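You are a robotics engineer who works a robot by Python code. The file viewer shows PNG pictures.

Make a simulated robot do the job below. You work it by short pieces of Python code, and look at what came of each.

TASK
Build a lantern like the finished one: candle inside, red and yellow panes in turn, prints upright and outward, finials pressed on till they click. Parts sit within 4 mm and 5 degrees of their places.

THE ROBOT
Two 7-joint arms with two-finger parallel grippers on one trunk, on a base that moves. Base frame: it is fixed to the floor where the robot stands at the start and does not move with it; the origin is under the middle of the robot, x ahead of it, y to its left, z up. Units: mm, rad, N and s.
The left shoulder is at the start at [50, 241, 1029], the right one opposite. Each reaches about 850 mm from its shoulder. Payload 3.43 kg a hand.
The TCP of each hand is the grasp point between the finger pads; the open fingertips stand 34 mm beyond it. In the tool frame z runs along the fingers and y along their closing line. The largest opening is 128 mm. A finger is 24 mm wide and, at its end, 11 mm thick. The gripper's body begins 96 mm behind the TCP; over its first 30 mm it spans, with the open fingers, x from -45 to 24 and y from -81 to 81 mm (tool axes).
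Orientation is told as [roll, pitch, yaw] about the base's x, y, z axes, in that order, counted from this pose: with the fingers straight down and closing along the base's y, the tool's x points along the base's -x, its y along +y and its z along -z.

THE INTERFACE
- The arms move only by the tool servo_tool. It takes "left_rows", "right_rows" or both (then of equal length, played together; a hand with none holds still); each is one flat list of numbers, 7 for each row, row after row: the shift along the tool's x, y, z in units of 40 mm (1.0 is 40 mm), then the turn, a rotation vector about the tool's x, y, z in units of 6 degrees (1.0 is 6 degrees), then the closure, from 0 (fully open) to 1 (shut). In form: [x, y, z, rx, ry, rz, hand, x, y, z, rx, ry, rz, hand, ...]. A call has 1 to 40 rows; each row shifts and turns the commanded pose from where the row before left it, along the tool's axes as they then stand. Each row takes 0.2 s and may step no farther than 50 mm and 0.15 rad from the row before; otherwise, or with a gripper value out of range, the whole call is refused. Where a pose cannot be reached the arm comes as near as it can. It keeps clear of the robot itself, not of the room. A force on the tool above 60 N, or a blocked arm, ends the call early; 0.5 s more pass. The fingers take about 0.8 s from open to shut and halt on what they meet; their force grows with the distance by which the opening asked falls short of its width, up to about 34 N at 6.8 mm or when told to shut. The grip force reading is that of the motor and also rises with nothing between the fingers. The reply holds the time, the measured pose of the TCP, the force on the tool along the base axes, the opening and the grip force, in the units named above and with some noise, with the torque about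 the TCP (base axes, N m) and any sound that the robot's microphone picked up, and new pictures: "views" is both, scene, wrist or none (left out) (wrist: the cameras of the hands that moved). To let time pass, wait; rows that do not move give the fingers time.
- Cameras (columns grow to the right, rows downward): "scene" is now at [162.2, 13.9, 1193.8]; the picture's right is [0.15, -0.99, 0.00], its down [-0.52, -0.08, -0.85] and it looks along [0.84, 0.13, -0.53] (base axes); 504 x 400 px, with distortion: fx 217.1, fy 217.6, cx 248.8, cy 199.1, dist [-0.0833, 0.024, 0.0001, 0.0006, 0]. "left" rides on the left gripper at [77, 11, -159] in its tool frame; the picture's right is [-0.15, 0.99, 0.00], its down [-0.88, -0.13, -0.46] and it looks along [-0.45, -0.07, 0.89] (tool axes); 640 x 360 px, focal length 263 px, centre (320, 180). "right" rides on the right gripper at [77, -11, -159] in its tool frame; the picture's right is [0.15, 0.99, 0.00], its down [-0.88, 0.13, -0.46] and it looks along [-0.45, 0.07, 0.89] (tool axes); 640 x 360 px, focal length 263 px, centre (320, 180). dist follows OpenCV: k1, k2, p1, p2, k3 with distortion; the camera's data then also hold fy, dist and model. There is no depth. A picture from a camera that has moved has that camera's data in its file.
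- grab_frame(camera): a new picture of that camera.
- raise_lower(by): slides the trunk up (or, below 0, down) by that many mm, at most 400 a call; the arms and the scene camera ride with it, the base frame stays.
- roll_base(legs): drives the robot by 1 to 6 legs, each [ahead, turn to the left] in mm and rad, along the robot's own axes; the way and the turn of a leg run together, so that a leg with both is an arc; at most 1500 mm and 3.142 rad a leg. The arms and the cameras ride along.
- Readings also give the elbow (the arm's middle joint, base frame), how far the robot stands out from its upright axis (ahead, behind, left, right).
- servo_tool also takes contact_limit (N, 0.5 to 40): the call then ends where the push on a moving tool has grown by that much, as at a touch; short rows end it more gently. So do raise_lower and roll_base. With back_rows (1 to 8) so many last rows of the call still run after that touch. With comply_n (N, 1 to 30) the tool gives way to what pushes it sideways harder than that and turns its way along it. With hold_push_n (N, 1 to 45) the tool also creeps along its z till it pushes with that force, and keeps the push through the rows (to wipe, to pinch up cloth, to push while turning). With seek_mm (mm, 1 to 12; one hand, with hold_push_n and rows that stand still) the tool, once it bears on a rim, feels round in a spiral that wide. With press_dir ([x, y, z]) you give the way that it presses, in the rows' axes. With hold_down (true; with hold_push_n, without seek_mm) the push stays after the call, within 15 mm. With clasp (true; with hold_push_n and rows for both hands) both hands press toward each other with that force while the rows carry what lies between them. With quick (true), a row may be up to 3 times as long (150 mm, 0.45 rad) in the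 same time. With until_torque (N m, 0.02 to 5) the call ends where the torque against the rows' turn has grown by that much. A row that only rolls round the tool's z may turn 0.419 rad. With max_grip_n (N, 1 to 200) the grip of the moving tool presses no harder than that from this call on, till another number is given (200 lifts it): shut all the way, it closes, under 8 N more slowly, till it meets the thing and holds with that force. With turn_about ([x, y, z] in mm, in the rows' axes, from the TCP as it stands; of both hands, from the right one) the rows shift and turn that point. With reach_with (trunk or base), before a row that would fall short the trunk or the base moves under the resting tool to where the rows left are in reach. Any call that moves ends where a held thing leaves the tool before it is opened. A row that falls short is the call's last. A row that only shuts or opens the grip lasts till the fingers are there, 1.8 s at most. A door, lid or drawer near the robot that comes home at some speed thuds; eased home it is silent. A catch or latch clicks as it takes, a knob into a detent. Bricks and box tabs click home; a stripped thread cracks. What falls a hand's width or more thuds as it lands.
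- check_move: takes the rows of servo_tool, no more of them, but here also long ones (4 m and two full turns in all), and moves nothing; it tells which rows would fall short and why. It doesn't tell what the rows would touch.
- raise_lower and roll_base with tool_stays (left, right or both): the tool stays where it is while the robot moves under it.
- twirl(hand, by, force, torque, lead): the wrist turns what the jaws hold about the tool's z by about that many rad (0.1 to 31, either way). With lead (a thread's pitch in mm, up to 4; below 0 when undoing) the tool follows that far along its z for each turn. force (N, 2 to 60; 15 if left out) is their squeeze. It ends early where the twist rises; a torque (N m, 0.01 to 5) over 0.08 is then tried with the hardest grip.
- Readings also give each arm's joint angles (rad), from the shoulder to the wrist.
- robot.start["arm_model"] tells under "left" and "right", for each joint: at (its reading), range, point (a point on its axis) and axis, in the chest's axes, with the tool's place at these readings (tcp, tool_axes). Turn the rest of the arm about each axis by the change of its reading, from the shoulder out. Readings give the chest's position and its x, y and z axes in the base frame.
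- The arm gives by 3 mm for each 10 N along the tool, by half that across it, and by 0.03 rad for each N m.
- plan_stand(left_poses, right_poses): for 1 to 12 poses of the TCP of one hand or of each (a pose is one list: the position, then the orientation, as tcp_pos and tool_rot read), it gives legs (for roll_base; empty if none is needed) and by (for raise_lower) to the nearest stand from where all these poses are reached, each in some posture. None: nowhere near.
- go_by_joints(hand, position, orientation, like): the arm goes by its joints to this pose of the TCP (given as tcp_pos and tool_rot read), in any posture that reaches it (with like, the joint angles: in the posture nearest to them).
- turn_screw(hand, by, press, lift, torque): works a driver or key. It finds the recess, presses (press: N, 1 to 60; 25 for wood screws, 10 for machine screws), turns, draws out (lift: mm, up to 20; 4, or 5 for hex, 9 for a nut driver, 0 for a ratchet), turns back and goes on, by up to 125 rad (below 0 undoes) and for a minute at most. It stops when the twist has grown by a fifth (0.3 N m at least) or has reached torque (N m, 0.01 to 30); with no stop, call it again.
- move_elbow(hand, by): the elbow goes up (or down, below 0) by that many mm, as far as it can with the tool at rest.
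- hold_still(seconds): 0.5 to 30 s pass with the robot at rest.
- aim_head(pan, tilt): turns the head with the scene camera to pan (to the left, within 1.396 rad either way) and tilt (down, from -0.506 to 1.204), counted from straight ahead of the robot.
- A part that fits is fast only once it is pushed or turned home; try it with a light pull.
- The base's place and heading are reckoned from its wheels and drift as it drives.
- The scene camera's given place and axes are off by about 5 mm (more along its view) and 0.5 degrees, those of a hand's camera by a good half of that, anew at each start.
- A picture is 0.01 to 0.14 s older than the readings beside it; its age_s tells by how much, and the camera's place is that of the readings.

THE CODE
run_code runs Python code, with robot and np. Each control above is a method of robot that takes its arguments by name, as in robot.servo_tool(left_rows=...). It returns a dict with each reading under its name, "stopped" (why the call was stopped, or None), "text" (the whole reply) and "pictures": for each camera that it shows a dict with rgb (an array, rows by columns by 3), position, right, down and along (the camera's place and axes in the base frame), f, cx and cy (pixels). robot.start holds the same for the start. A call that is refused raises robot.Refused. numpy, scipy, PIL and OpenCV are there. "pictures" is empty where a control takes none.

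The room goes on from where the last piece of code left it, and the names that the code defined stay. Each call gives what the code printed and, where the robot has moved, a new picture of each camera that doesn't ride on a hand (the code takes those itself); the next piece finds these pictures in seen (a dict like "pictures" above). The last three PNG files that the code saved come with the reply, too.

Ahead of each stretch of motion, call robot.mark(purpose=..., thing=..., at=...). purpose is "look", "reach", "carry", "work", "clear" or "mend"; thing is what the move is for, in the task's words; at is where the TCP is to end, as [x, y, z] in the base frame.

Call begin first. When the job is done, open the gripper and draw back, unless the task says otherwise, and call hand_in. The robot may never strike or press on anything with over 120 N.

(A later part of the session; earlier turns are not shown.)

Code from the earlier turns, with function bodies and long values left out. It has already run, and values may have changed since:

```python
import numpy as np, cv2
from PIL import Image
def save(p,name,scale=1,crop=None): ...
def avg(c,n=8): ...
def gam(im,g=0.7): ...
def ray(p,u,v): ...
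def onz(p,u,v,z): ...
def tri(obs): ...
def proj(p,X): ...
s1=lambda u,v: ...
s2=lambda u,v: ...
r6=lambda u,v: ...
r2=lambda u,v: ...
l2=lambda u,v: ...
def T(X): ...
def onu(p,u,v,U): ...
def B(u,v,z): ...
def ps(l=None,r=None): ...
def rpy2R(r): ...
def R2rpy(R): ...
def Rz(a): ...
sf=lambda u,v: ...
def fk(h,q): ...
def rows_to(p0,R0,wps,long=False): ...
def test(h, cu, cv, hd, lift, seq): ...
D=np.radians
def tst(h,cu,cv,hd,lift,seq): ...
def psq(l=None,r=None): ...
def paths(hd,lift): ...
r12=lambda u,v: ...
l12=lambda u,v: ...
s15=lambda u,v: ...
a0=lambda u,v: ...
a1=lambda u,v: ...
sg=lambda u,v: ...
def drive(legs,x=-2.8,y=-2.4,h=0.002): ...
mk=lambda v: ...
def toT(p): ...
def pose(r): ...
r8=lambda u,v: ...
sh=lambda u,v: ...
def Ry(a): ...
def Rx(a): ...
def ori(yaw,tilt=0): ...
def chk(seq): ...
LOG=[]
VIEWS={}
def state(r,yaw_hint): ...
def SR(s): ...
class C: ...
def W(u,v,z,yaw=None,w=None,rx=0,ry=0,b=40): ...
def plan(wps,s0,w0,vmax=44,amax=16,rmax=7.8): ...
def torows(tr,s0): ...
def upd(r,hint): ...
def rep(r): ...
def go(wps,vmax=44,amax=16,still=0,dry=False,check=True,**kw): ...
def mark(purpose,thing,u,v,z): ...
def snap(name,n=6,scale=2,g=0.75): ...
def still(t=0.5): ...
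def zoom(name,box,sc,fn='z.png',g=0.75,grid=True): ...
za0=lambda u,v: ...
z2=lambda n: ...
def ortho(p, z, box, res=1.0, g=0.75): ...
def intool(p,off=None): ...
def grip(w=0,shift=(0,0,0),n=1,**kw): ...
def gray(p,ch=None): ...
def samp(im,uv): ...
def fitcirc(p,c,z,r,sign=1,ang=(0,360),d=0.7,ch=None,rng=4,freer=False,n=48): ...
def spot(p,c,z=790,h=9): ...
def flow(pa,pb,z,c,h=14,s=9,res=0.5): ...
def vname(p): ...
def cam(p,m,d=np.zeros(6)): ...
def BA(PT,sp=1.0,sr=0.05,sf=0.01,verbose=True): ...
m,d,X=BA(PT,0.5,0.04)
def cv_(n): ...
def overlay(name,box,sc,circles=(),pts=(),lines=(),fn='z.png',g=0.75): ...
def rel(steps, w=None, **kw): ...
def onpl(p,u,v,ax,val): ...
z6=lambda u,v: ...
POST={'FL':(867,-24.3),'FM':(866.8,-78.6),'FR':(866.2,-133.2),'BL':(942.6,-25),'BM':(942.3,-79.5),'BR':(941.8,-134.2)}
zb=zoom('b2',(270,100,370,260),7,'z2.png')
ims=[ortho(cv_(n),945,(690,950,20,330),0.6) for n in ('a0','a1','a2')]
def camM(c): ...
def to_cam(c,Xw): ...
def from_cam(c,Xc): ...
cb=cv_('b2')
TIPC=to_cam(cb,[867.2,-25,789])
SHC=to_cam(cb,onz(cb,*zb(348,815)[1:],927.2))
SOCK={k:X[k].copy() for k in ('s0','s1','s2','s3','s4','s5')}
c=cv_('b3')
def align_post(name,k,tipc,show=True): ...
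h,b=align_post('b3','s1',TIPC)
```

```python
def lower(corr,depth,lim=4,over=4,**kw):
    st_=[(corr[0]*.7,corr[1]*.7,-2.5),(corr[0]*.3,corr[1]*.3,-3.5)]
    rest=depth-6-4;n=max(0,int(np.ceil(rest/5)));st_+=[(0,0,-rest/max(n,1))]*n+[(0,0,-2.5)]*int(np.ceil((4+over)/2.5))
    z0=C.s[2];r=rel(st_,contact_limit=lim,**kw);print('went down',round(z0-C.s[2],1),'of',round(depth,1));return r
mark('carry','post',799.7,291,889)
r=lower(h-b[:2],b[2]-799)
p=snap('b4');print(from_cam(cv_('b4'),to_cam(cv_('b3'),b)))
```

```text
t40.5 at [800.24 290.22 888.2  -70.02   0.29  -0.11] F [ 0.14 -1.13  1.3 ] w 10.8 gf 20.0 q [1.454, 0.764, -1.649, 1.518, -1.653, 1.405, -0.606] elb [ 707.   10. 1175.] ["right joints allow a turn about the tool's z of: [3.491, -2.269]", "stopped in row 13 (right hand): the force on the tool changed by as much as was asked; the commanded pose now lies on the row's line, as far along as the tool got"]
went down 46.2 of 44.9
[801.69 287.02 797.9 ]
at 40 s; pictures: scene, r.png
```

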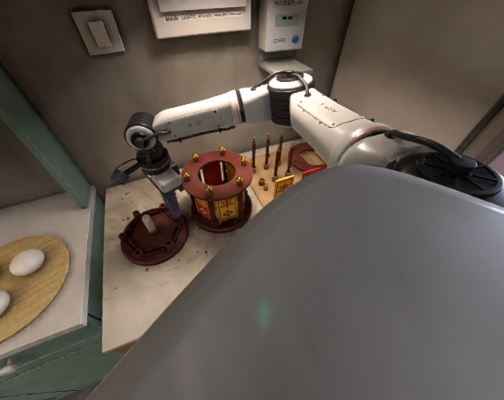

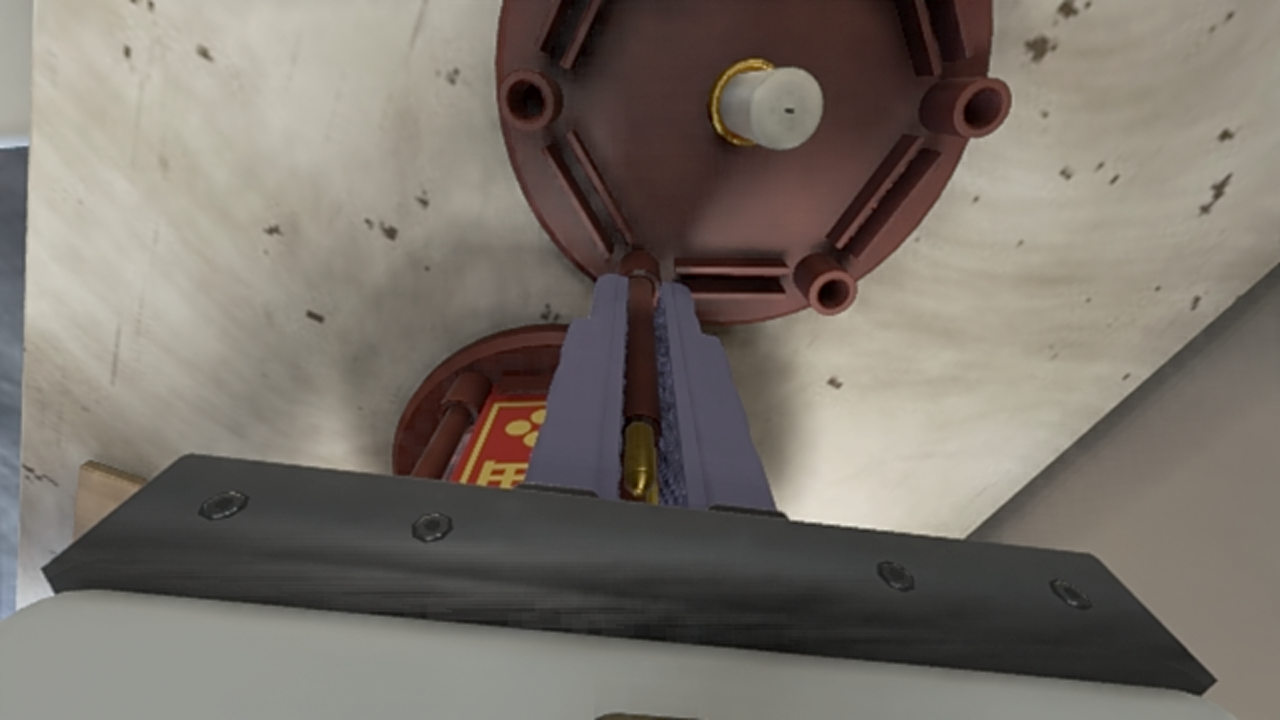

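```python
for k in ('s0','s2','s3'): print(k,SOCK[k],fitcirc(cv_('b4'),SOCK[k],SOCK[k][2],6.7,freer=True,rng=2))
for c_ in [(696,410),(904,456),(770,243)]: print(flow(cv_('b3'),cv_('b4'),788,c_,h=10,s=4))
mark('clear','post',800,290,1020)
r=grip(24,n=1,max_grip_n=200)
p=snap('b5',scale=0)
mark('reach','post',*POST['FM'],880)
r=go([W(800,290.5,1025,-70,w=26,b=25),W(866.8,-78.6,1040,-15,w=30,b=45),W(866.8,-78.6,880,-15)],still=1)
p=snap('c1')
```

```text
s0 [727.72 333.03 831.42] (array([729.55, 333.12,   6.69]), np.float64(2.5228185381908665))
s2 [874.85 326.97 829.78] (array([876.78, 326.96,   6.82]), np.float64(3.145220698843182))
s3 [878.71 412.37 828.98] (array([880.64, 412.39,   6.99]), np.float64(2.4330593629865436))
None
None
(array([1.88, 0.36]), np.float32(0.9384732))
t41.2 at [800.22 290.12 888.2  -70.02   0.29  -0.11] F [ 0.14 -0.42  0.3 ] w 23.8 gf 0.0 q [1.454, 0.764, -1.649, 1.518, -1.653, 1.405, -0.606] elb [ 707.   10. 1175.] ["right joints allow a turn about the tool's z of: [3.491, -2.269]"]
t45.1 at [864.72 -79.92 878.6  -15.13   0.06   0.34] F [-0.99  0.85  0.2 ] w 30.2 gf 0.0 q [1.361, 1.492, -1.635, 1.381, -1.529, 1.304, -2.447] elb [ 597. -182. 1195.] ["right joints allow a turn about the tool's z of: [5.411, -0.524]"]
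at 45 s; pictures: scene, r.png
```

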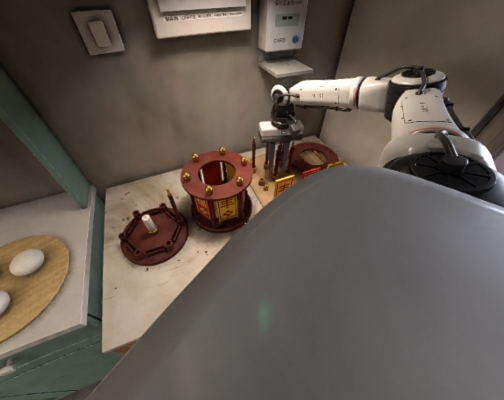

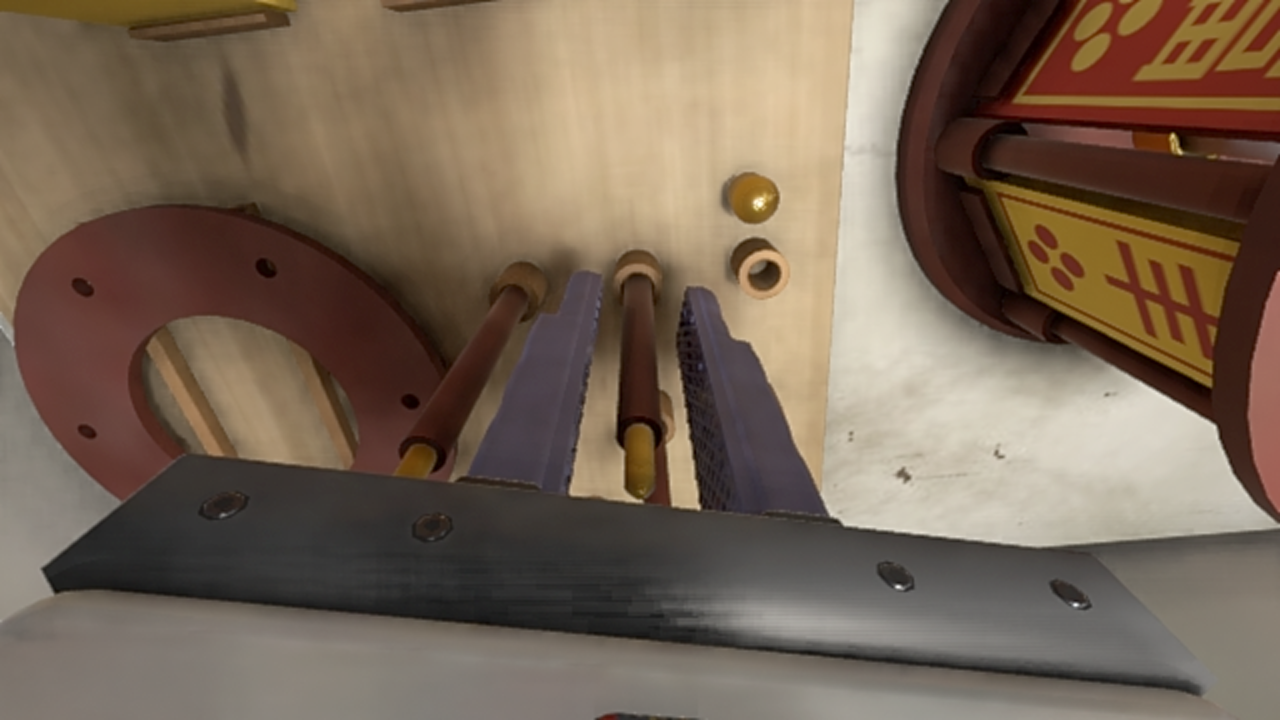

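```python
TIP0=to_cam(cv_('b3'),b);SH0=SHC.copy()
def pre_post(name,key):
    c=cv_(name);a=np.degrees(np.arctan2(*(c['position'][:2]-POST[key])[::-1]))
    h,q=fitcirc(c,POST[key],815.5,9.6,sign=-1,ang=(a-75,a+75),ch=[0,.5,.5],rng=3)
    t,s=from_cam(c,TIP0),from_cam(c,SH0);y=SR(c['s'])[:,1]
    sh,q2=fitcirc(c,h,927.2,3.75,sign=-1,ang=(a-80,a+80),ch=[0,1,0],rng=3,d=.35)
    # lateral place of the fingers' mid-plane
    n=np.cross(s-t,SR(c['s'])[:,0]);n/=np.linalg.norm(n)*np.sign(n@y)
    e1=(np.r_[h,815.5]-t)@n;e2=(np.r_[sh,927.2]-t)@n
    print('holder',h,round(q,2),'pin',sh,round(q2,2),'lateral',round(e1,2),round(e2,2))
    overlay(name,(280,90,360,260),6,[([*h,815.5],9.6),([*sh,927.2],3.75)],fn='z2.png')
    return h,sh,y*(0.7*e1+0.3*e2)
h,sh,e=pre_post('c1','FM')
```

```text
holder [865.74 -79.75] 2.0 pin [867.27 -79.89] 3.4 lateral -1.02 -0.2
at 45 s; pictures: z2.png
```

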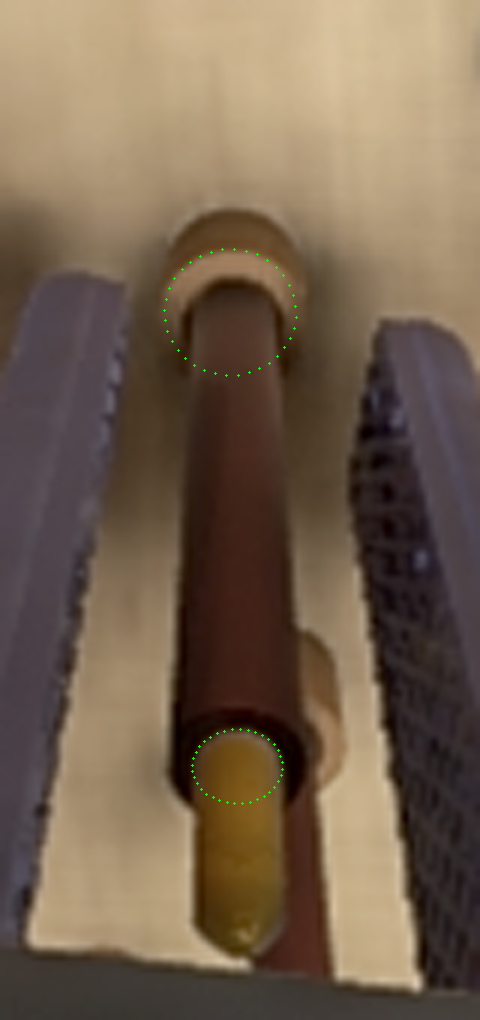

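```python
def tip_in_hand(name,h):
    c=cv_(name);t0=from_cam(c,TIP0);s0=from_cam(c,SH0);x=SR(c['s'])[:,0]
    n=np.cross(s0-t0,x);n/=np.linalg.norm(n)
    t=np.r_[h,789.];t-=n*((t-t0)@n)
    return to_cam(c,t),SR(c['s']).T@(t-c['s'][:3])
def tcp_for(target,off,yaw,tilt=0): return np.array(target,float)-ori(yaw,tilt)@off
mark('reach','post',*POST['FM'],880)
r=grip(0,shift=e,n=3,max_grip_n=25)
p=snap('c2',scale=0);tipc,off=tip_in_hand('c2',h);print(off)
g_=tcp_for(SOCK['s5']+[0,0,12],off,-15)
mark('carry','post',*g_)
s=C.s.copy()
r=go([W(s[0],s[1],935,-15,b=15),W(835,-60,1085,-15,b=70),W(g_[0],g_[1],1085,-15,b=50),W(*g_,-15)],still=1)
p=snap('c3');h,b=align_post('c3','s5',tipc)
```

```text
t47.3 at [864.59 -80.1  878.7  -15.13   0.06   0.34] F [ 0.45 -0.37  0.2 ] w 11.0 gf 20.3 q [1.361, 1.494, -1.635, 1.382, -1.529, 1.304, -2.447] elb [ 597. -182. 1195.] ["right joints allow a turn about the tool's z of: [5.411, -0.524]"]
[-1.56  1.61 89.69]
t51.8 at [731.41 417.27 931.4  -15.13   0.11  -0.17] F [ 0.04 -0.41 -0.5 ] w 11.0 gf 19.9 q [1.511, 0.412, -1.604, 1.408, -1.618, 1.504, -1.33] elb [ 703.  116. 1186.] ["right joints allow a turn about the tool's z of: [4.363, -1.571]"]
socket [730.46 418.22] model [731.22 418.19] 1.84 tip [728.53 418.45] pred [730.7  418.12 842.22] 1.77 corr [ 1.93 -0.23]
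at 52 s; pictures: scene, r.png, z1.png
```

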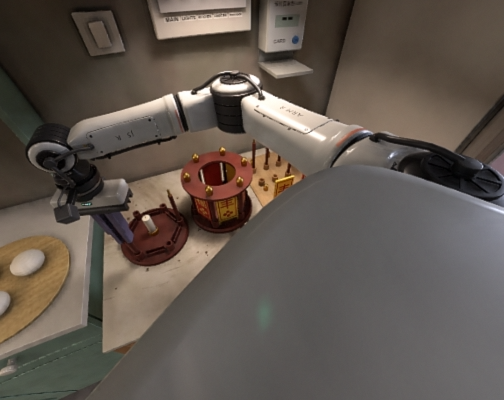

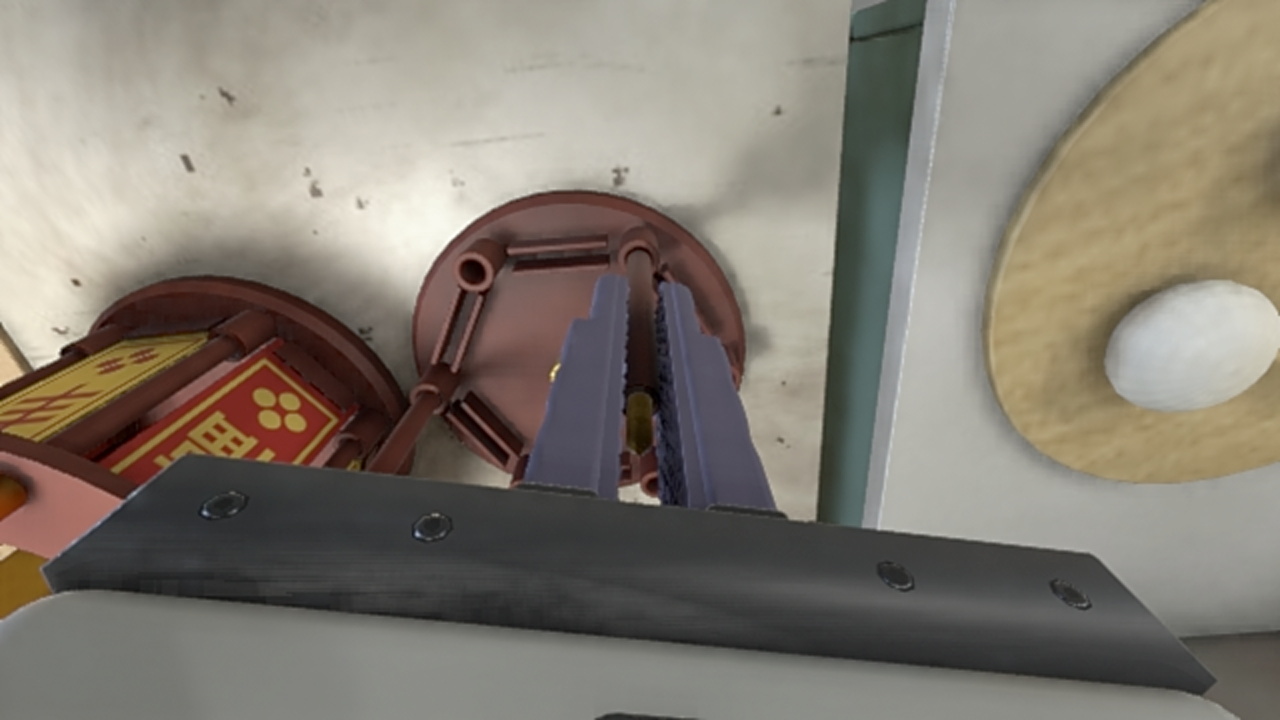

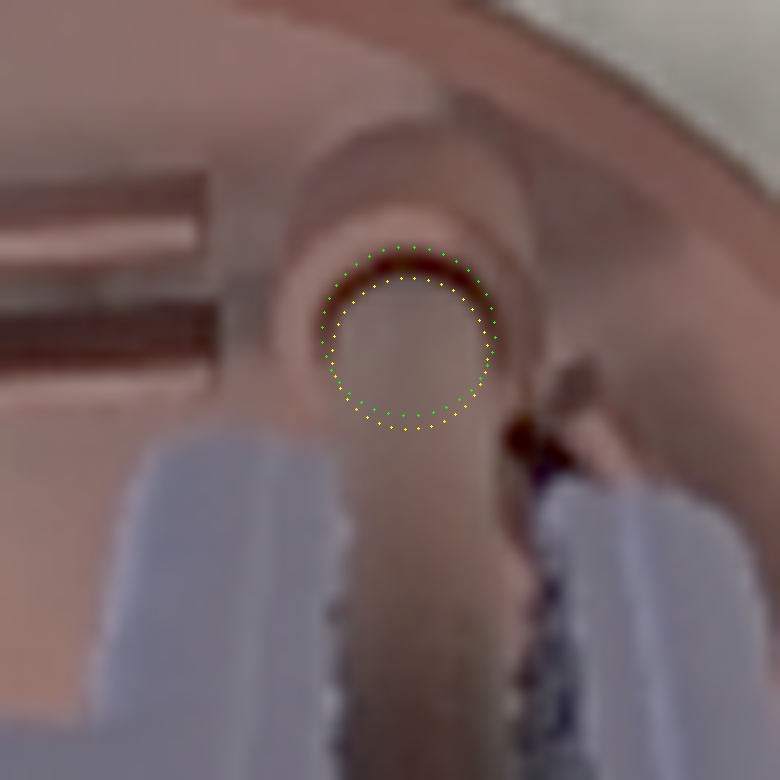

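```python
ims=[cv2.resize(gam(VIEWS[n]['rgb'],0.55)[105:260,298:342],None,fx=6,fy=6,interpolation=cv2.INTER_CUBIC) for n in ('b2','b3','b4','c1','c2','c3')]
Image.fromarray(np.hstack(ims)).save('z2.png')
print(LOG[-1]['text'])
S3=toT(avg('scene',6));save(gam(S3['rgb']),'z1.png',6,(90,120,310,270))
```

```text
time: 51.8
left_tcp_pos: [311.3, 621.0, 1197.4]
left_tool_rot: [0.001, -0.001, 0.699]
left_ft_force: [0.3, -0.1, 0.9]
left_moment: [0.01, -0.02, 0.01]
left_width: 128.2
left_finger_force: 0.0
left_joint angles: [1.974, 0.831, -1.211, 2.04, -0.984, 1.993, -1.751]
left_elbow: [91.6, 779.9, 1300.5]
right_tcp_pos: [662.4, 519.9, 931.4]
right_tool_rot: [0.002, -0.003, -0.117]
right_ft_force: [0.1, -0.4, -0.5]
right_moment: [0.0, -0.02, -0.01]
right_width: 11.0
right_finger_force: 19.9
right_joint angles: [1.511, 0.412, -1.604, 1.408, -1.618, 1.504, -1.33]
right_elbow: [678.2, 217.4, 1186.2]
right joints allow a turn about the tool's z of: [4.363, -1.571]
trunk travel left (down, up): [-375.0, 26.0]
robot x, y, heading: [194.0, 270.0, 0.699]
stands out: [585.0, 280.0, 524.0, 409.0]
chest position: [194.3, 267.9, 1205.9]
chest axes: [[0.7675, 0.641, 0.0], [-0.641, 0.7675, 0.0], [0.0, 0.0, 1.0]]
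head pan, tilt: [-0.949, 0.852]
at 52 s; pictures: z2.png, z1.png
```

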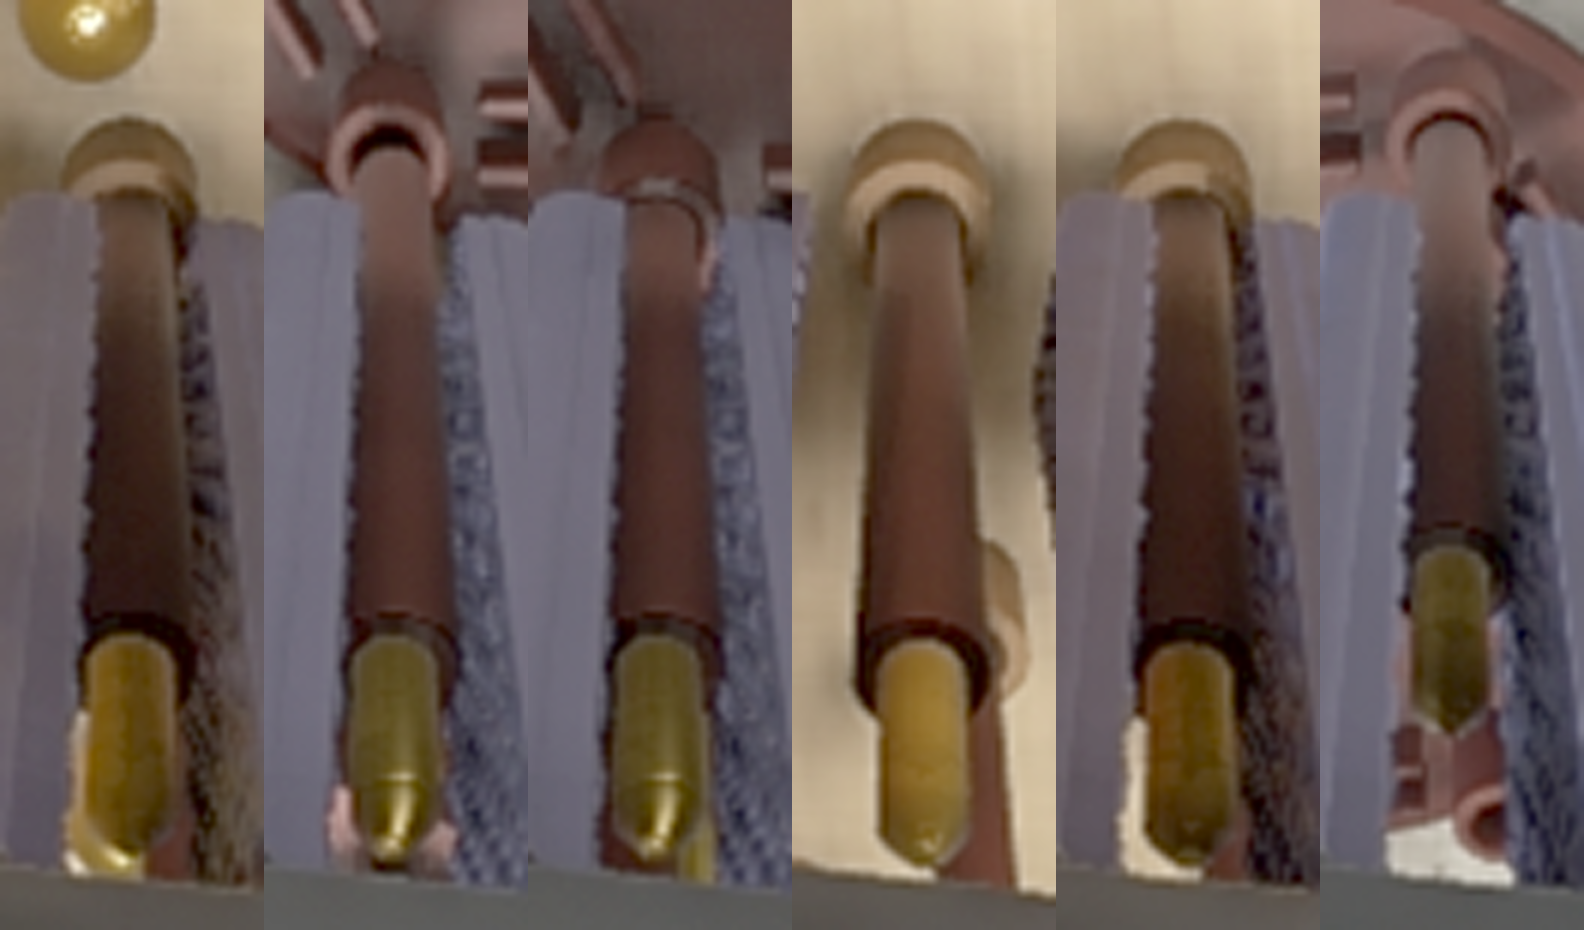

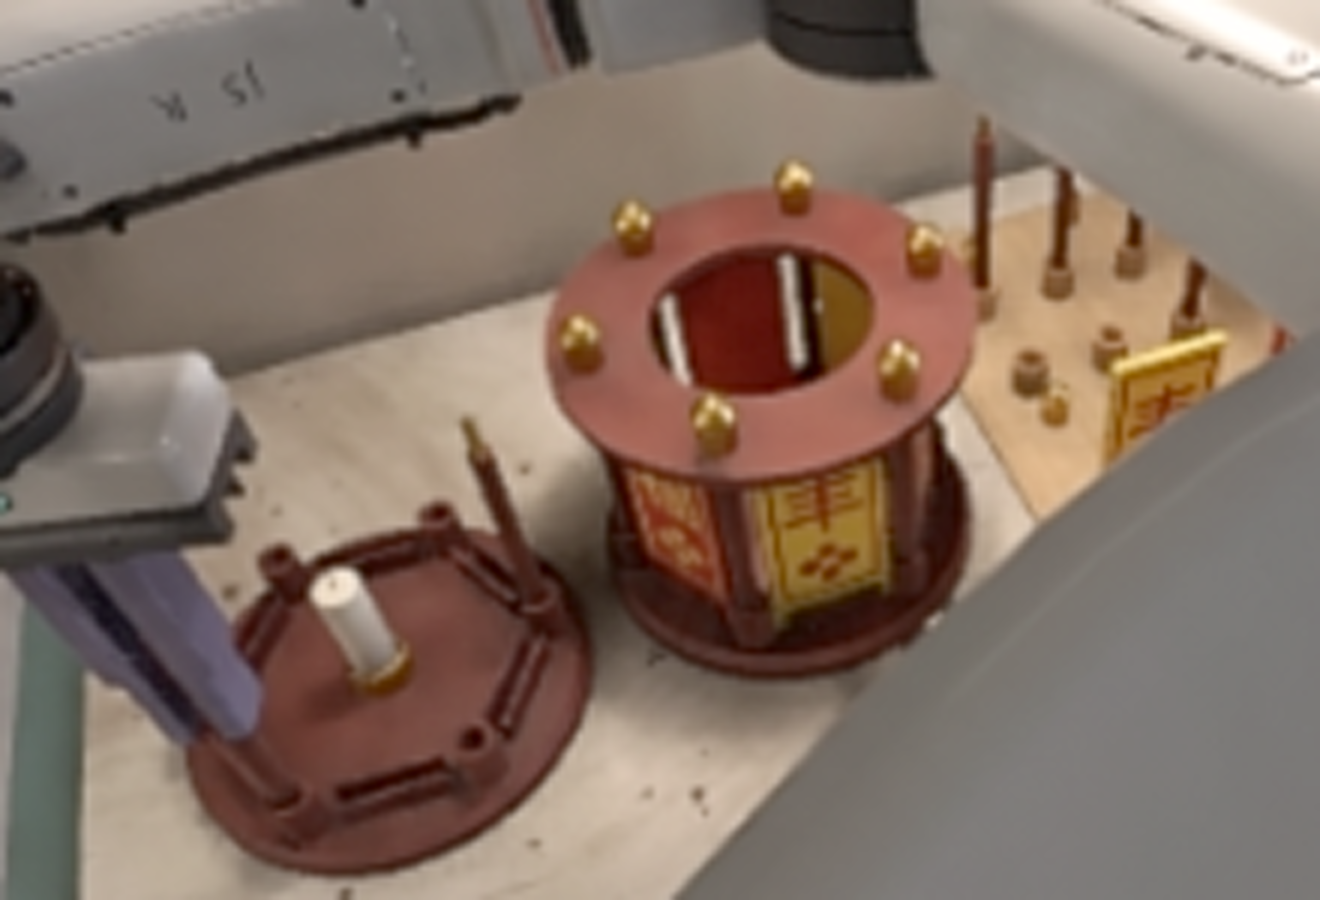

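```python
def slide_of(n0,n1):
    c0,c1=cv_(n0),cv_(n1);a0_=np.degrees(np.arctan2(*(c0['position']-from_cam(c0,SH0))[1::-1]))
    s0=from_cam(c0,SH0);zs=927.2
    sh,_=fitcirc(c0,s0,zs,3.75,sign=-1,ang=(a0_-80,a0_+80),ch=[0,1,0],rng=3,d=.35)
    shc=to_cam(c0,[*sh,zs]);s1=from_cam(c1,shc);a1_=np.degrees(np.arctan2(*(c1['position']-s1)[1::-1]))
    im=np.sqrt(gray(c1,[0,1,-.6]).clip(0)+2);aa=D(np.linspace(a1_-80,a1_+80,40));e=np.stack([np.cos(aa),np.sin(aa),0*aa],1)
    ds=np.arange(-4,25,.1);sc=[np.mean(samp(im,proj(c1,s1-[0,0,d_]+3.4*e))-samp(im,proj(c1,s1-[0,0,d_]+4.1*e))) for d_ in ds]
    return ds[int(np.argmax(sc))]
print(slide_of('b2','b3'),slide_of('c2','c3'))
sl=slide_of('c2','c3');c=cv_('c3');tipc2=to_cam(c,from_cam(c,tipc)-[0,0,sl])
h,b=align_post('c3','s5',tipc2)
```

```text
-0.09999999999999654 15.600000000000016
socket [730.46 418.22] model [731.22 418.19] 1.84 tip [732.82 418.09] pred [730.67 418.15 826.63] 1.68 corr [-2.36  0.14]
at 52 s; pictures: z1.png
```

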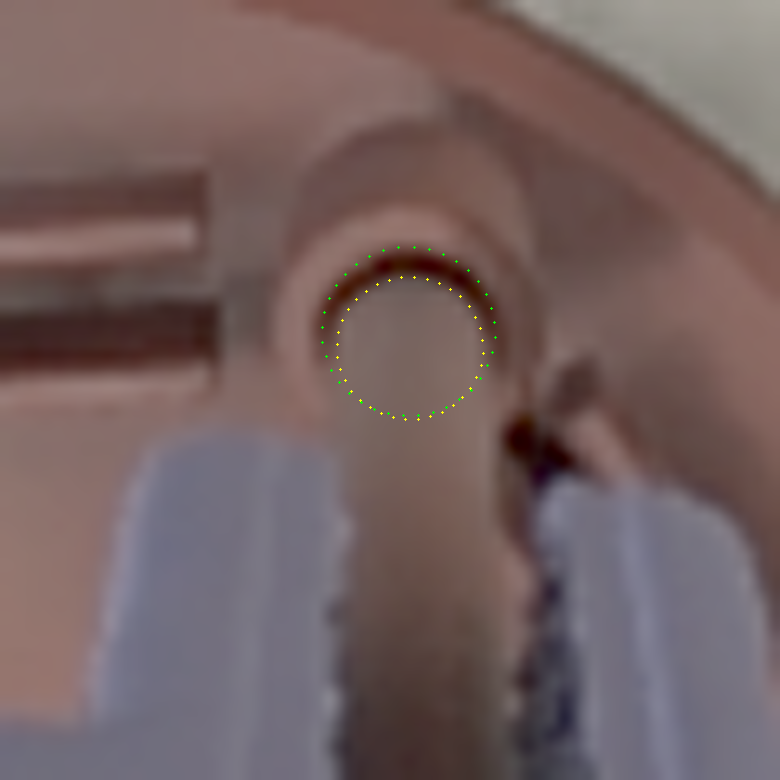

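```python
mark('carry','post',731,417.3,902)
r=lower((-0.6,0),29,over=6)
p=snap('c4');print(slide_of('c2','c4'))
```

```text
t54.4 at [731.   417.94 902.8  -15.13   0.11  -0.29] F [-0.07 -0.49  0.5 ] w 11.0 gf 20.1 q [1.466, 0.403, -1.627, 1.395, -1.655, 1.457, -1.332] elb [ 702.  121. 1172.] ["right joints allow a turn about the tool's z of: [4.363, -1.571]", "stopped in row 10 (right hand): the force on the tool changed by as much as was asked; the commanded pose now lies on the row's line, as far along as the tool got"]
went down 28.6 of 29
15.600000000000016
at 54 s; pictures: scene, r.png
```

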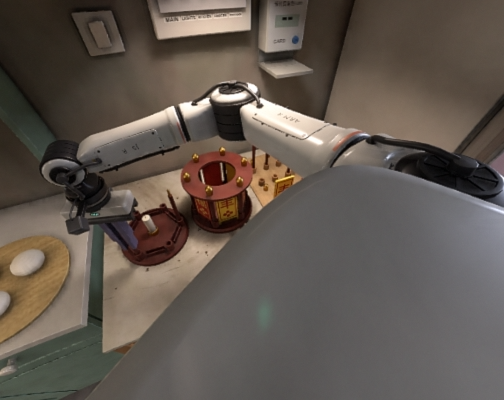

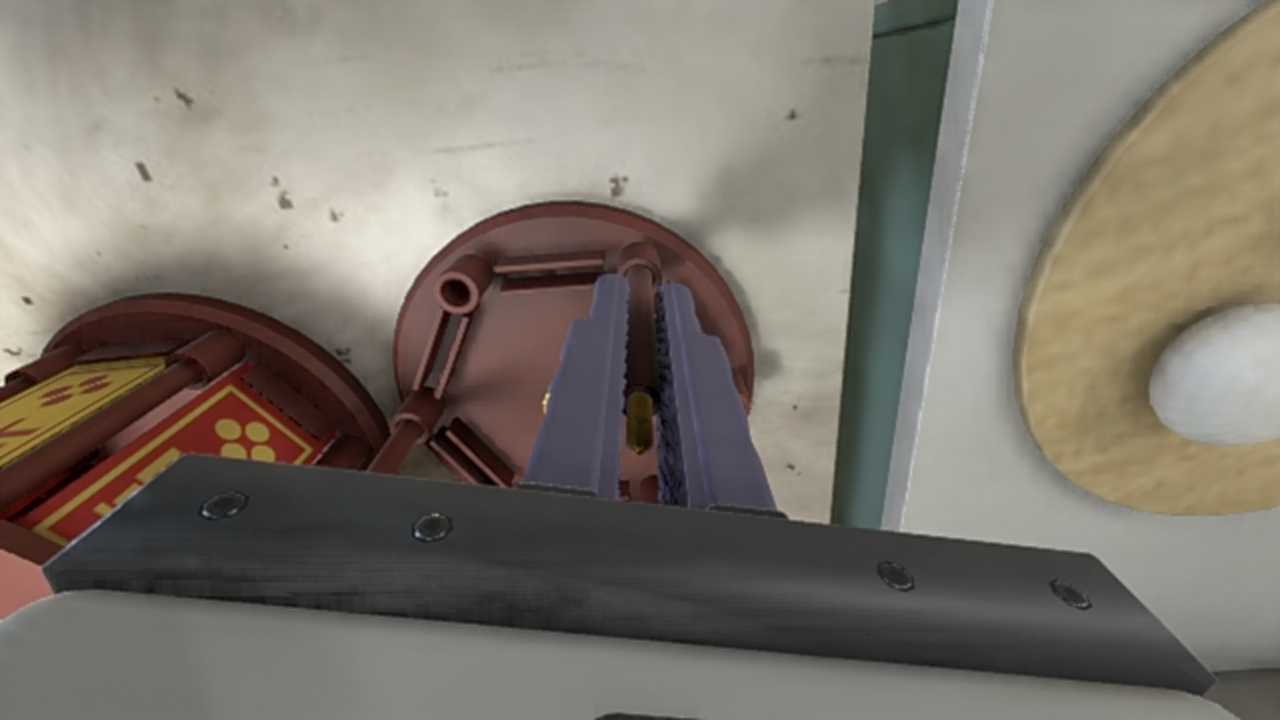

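```python
mark('clear','post',731,418,1025)
r=grip(24,n=1,max_grip_n=200)
mark('reach','post',*POST['FR'],880)
s=C.s.copy()
r=go([W(s[0],s[1],1030,-15,w=26,b=25),W(867,-132.5,1035,-17,w=30,b=45),W(867,-132.5,881,-17)],still=1)
p=snap('d1');h,sh,e=pre_post('d1','FR')
```

```text
t55.1 at [730.89 417.85 902.8  -15.13   0.11  -0.29] F [ 0.48 -0.17  0.8 ] w 24.0 gf 0.1 q [1.464, 0.403, -1.627, 1.395, -1.655, 1.457, -1.332] elb [ 702.  121. 1172.] ["right joints allow a turn about the tool's z of: [4.363, -1.571]"]
t59.9 at [ 867.11 -132.03  879.8   -16.79   -0.11    0.34] F [-0.28  0.14  0.5 ] w 29.0 gf 0.1 q [1.295, 1.538, -1.59, 1.276, -1.491, 1.292, -2.571] elb [ 587. -189. 1196.] ["right joints allow a turn about the tool's z of: [5.585, -0.349]"]
holder [ 865.74 -133.69] 1.48 pin [ 867.19 -133.86] 2.86 lateral -2.74 -2.45
at 60 s; pictures: scene, r.png, z2.png
```

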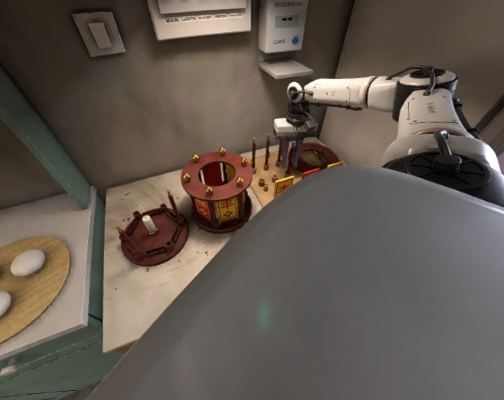

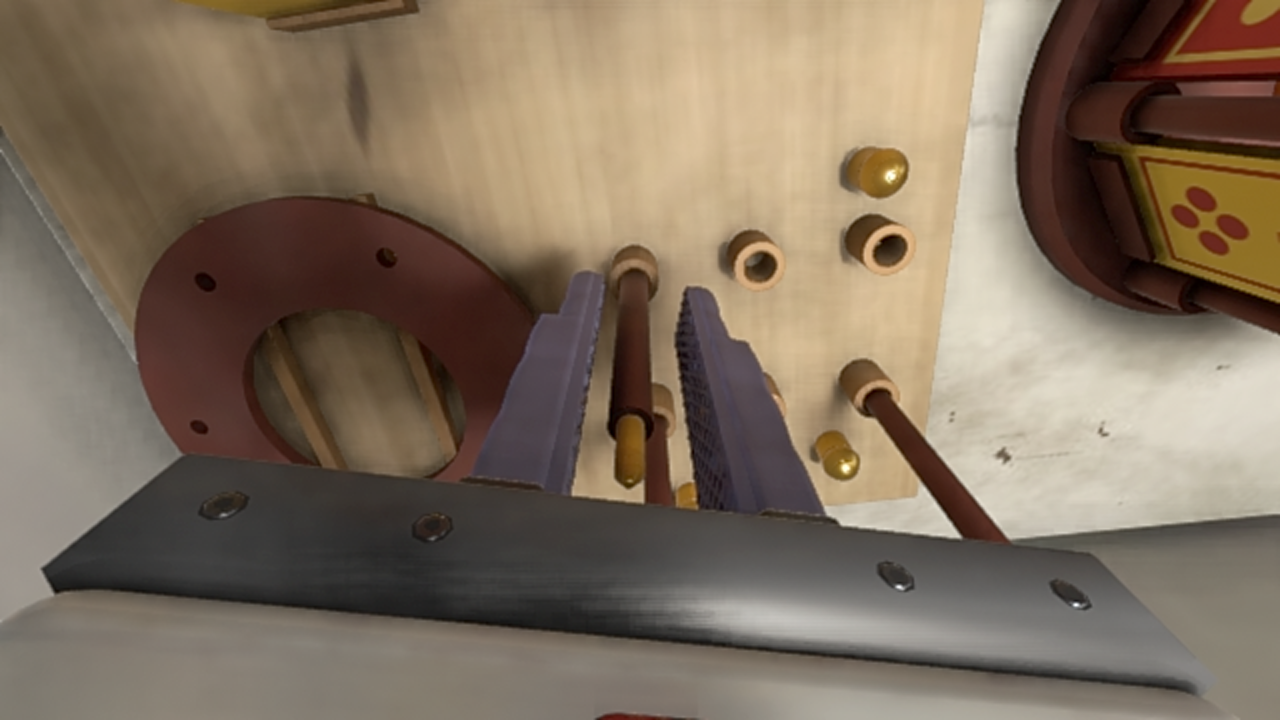

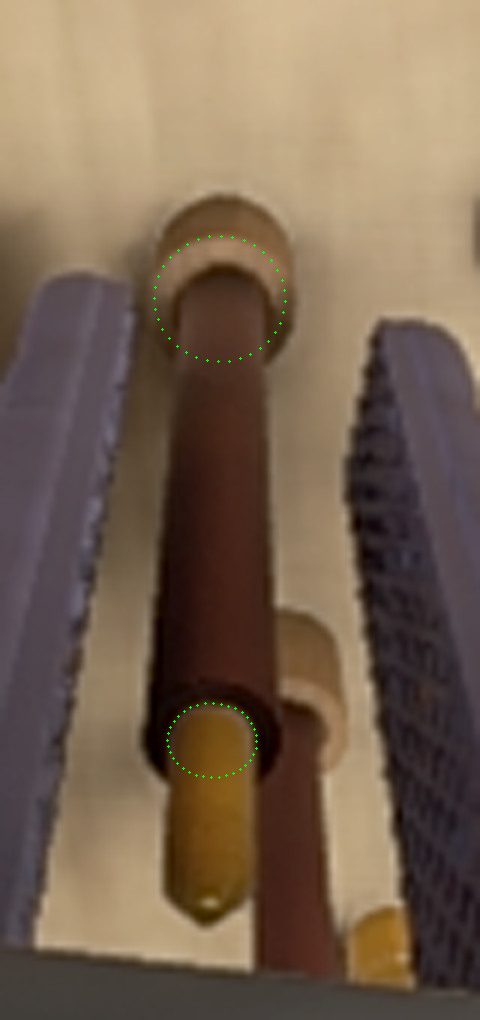

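```python
def post_lateral(name,zs=(822,835,850,865,880)):
    c=cv_(name);R=SR(c['s']);t,s=from_cam(c,TIP0),from_cam(c,SH0)
    n=np.cross(s-t,R[:,0]);n/=np.linalg.norm(n)*np.sign(n@R[:,1])
    im=np.sqrt(gray(c,[.5,.5,0])+2);out=[]
    for z in zs:
        q=np.r_[C.hh,z];q-=n*((q-t)@n);ys=np.arange(-5,5,.05);sc=[]
        for y in ys:
            P_=lambda o:np.array([q+n*(y+o)+[0,0,dz] for dz in(-3,0,3)])
            sc.append(sum((samp(im,proj(c,P_(sg*6.4)))-samp(im,proj(c,P_(sg*5.2)))).mean() for sg in(1,-1)))
        out.append(ys[int(np.argmax(sc))])
    return np.array(out),n
for n,hh in (('b1',(867,-25)),('c1',(865.7,-79.7)),('d1',h)):
    C.hh=np.array(hh);print(n,post_lateral(n)[0])
lat,n_=post_lateral('d1');e=n_*np.median(lat)
mark('reach','post',866,-134,880)
r=grip(0,shift=e,n=2,max_grip_n=200)
p=snap('d2',scale=0)
```

```text
Traceback (most recent call last):
  File "code48", line 14, in <module>
    C.hh=np.array(hh);print(n,post_lateral(n)[0])
                              ~~~~~~~~~~~~^^^
  File "code48", line 7, in post_lateral
    q=np.r_[C.hh,z];q-=n*((q-t)@n);ys=np.arange(-5,5,.05);sc=[]
                    ^^^^^^^^^^^^^^
numpy._core._exceptions._UFuncOutputCastingError: Cannot cast ufunc 'subtract' output from dtype('float64') to dtype('int64') with casting rule 'same_kind'
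at 60 s; pictures: none, as the robot has not moved
```

```python
for n,hh in (('b1',(867,-25)),('c1',(865.7,-79.7)),('d1',h)):
    C.hh=np.array(hh,float);print(n,post_lateral(n)[0])
```

```text
b1 [-0.6  -0.6  -0.75  1.05  0.75]
c1 [-2.2  -2.4  -4.15 -0.4  -0.45]
d1 [ 2.05 -0.25 -2.15 -2.4  -2.5 ]
at 60 s; pictures: none, as the robot has not moved
```

```python
lat,n_=post_lateral('d1',(865,875,885,895));print(lat);e=n_*np.median(lat)
mark('reach','post',866,-134,880)
r=grip(0,shift=e,n=2,max_grip_n=200)
p=snap('d2',scale=0)
tipc,off=tip_in_hand('d2',h);print(off)
g_=tcp_for(SOCK['s0']+[0,0,14],off,-15)
mark('carry','post',*g_)
r=rel([(0,0,2),(0,0,4),(0,0,6),(0,0,8),(0,0,8),(0,0,8)])
p=snap('d2b');print(slide_of('d2','d2b'))
```

```text
[-2.4  -2.45 -2.55 -2.55]
t60.6 at [ 866.78 -133.6   879.2   -16.79   -0.11    0.34] F [0.51 0.03 0.2 ] w 10.9 gf 33.6 q [1.293, 1.541, -1.59, 1.276, -1.489, 1.29, -2.576] elb [ 583. -191. 1197.] ["right joints allow a turn about the tool's z of: [5.585, -0.349]"]
[ 0.43  0.38 90.2 ]
t62.2 at [ 866.99 -134.94  915.3   -16.79   -0.11    0.34] F [-0.23 -0.17 -0.6 ] w 10.5 gf 33.8 q [1.342, 1.569, -1.524, 1.304, -1.522, 1.4, -2.569] elb [ 576. -197. 1200.] ["right joints allow a turn about the tool's z of: [5.585, -0.349]"]
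-0.09999999999999654
at 62 s; pictures: scene, r.png
```

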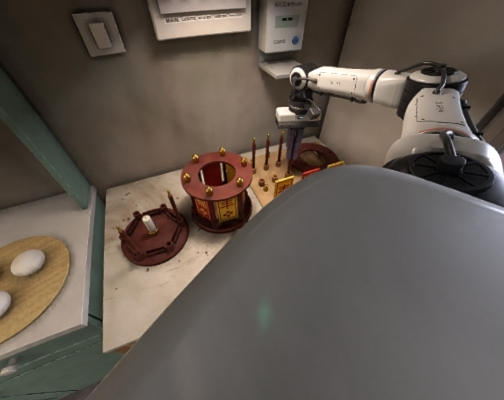

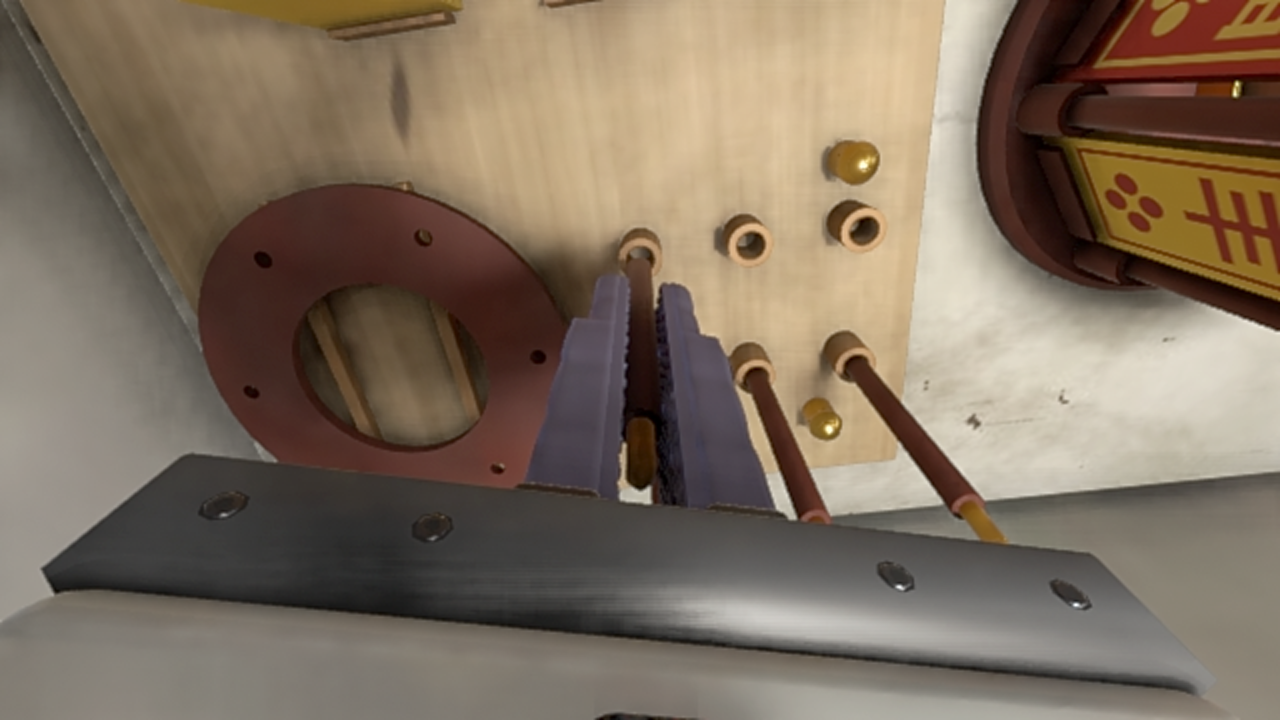

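```python
r=go([W(830,-110,1088,-17,b=80),W(g_[0],g_[1],1088,-15,b=50),W(*g_,-15)],still=1)
p=snap('d3');print(slide_of('d2','d3'));h,b=align_post('d3','s0',tipc)
```

```text
t66.4 at [728.3  332.11 935.5  -15.07   0.    -0.46] F [ 0.41 -0.67 -0.8 ] w 10.5 gf 33.6 q [1.471, 0.689, -1.55, 1.716, -1.66, 1.541, -1.302] elb [ 707.   32. 1183.] ["right joints allow a turn about the tool's z of: [4.363, -1.571]"]
-0.09999999999999654
socket [727.99 334.57] model [727.72 333.03] 2.35 tip [730.32 334.54] pred [728.78 334.5  845.7 ] 1.8 corr [-2.33  0.04]
at 66 s; pictures: scene, r.png, z1.png
```

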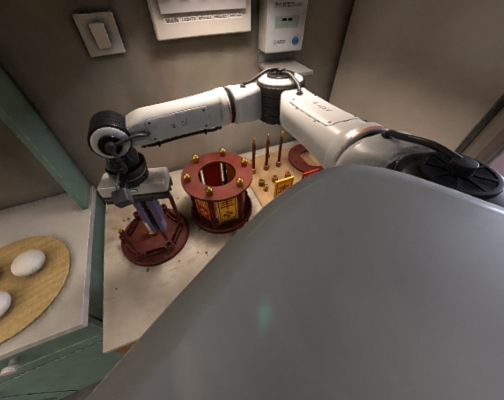

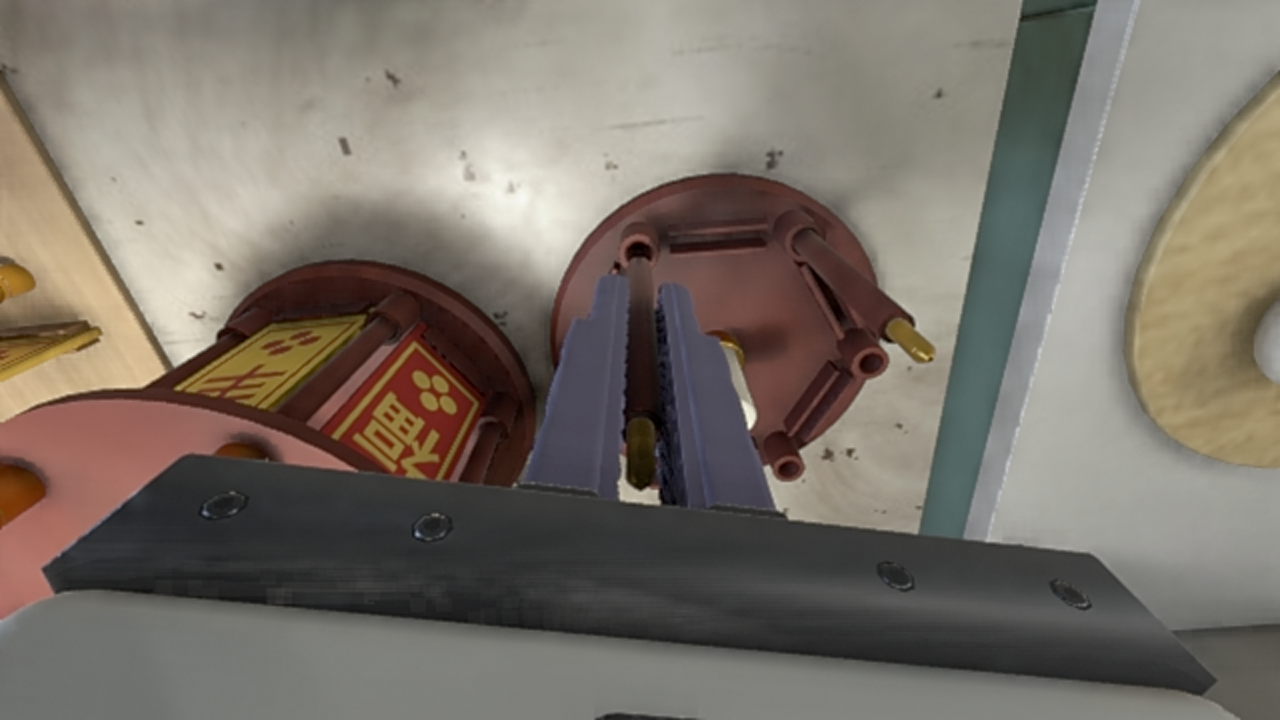

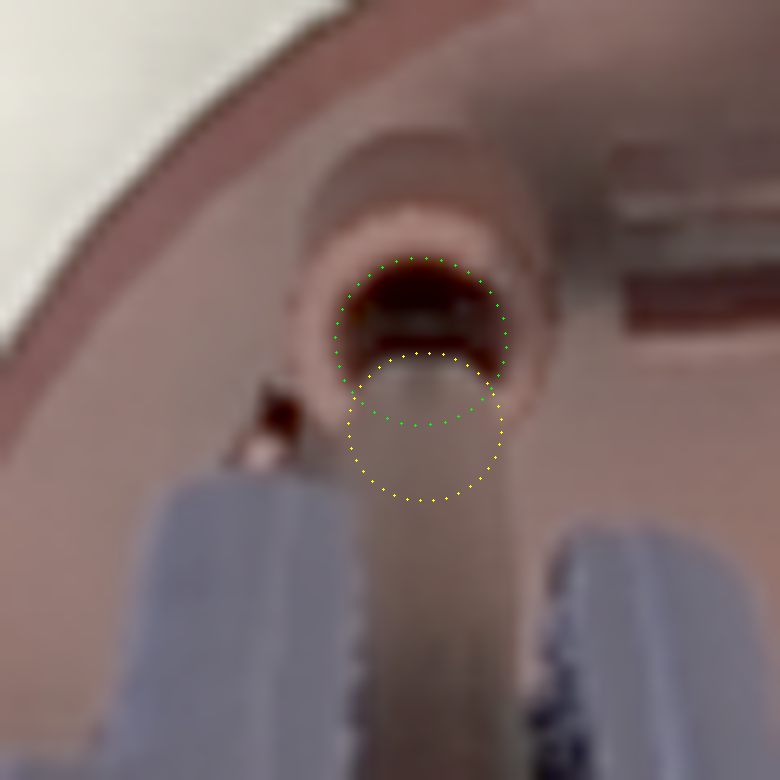

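```python
mark('carry','post',726.2,332.1,889)
r=lower((-2.1,0),b[2]-799)
p=snap('d4')
```

```text
t69.8 at [727.77 333.3  887.7  -15.18  -0.06  -0.92] F [ 1.89 -0.89  2.1 ] w 10.5 gf 34.2 q [1.391, 0.674, -1.592, 1.691, -1.742, 1.459, -1.299] elb [ 705.   37. 1161.] ["right joints allow a turn about the tool's z of: [4.363, -1.571]", "stopped in row 14 (right hand): the force on the tool changed by as much as was asked; the commanded pose now lies on the row's line, as far along as the tool got"]
went down 47.8 of 46.7
at 70 s; pictures: scene, r.png
```

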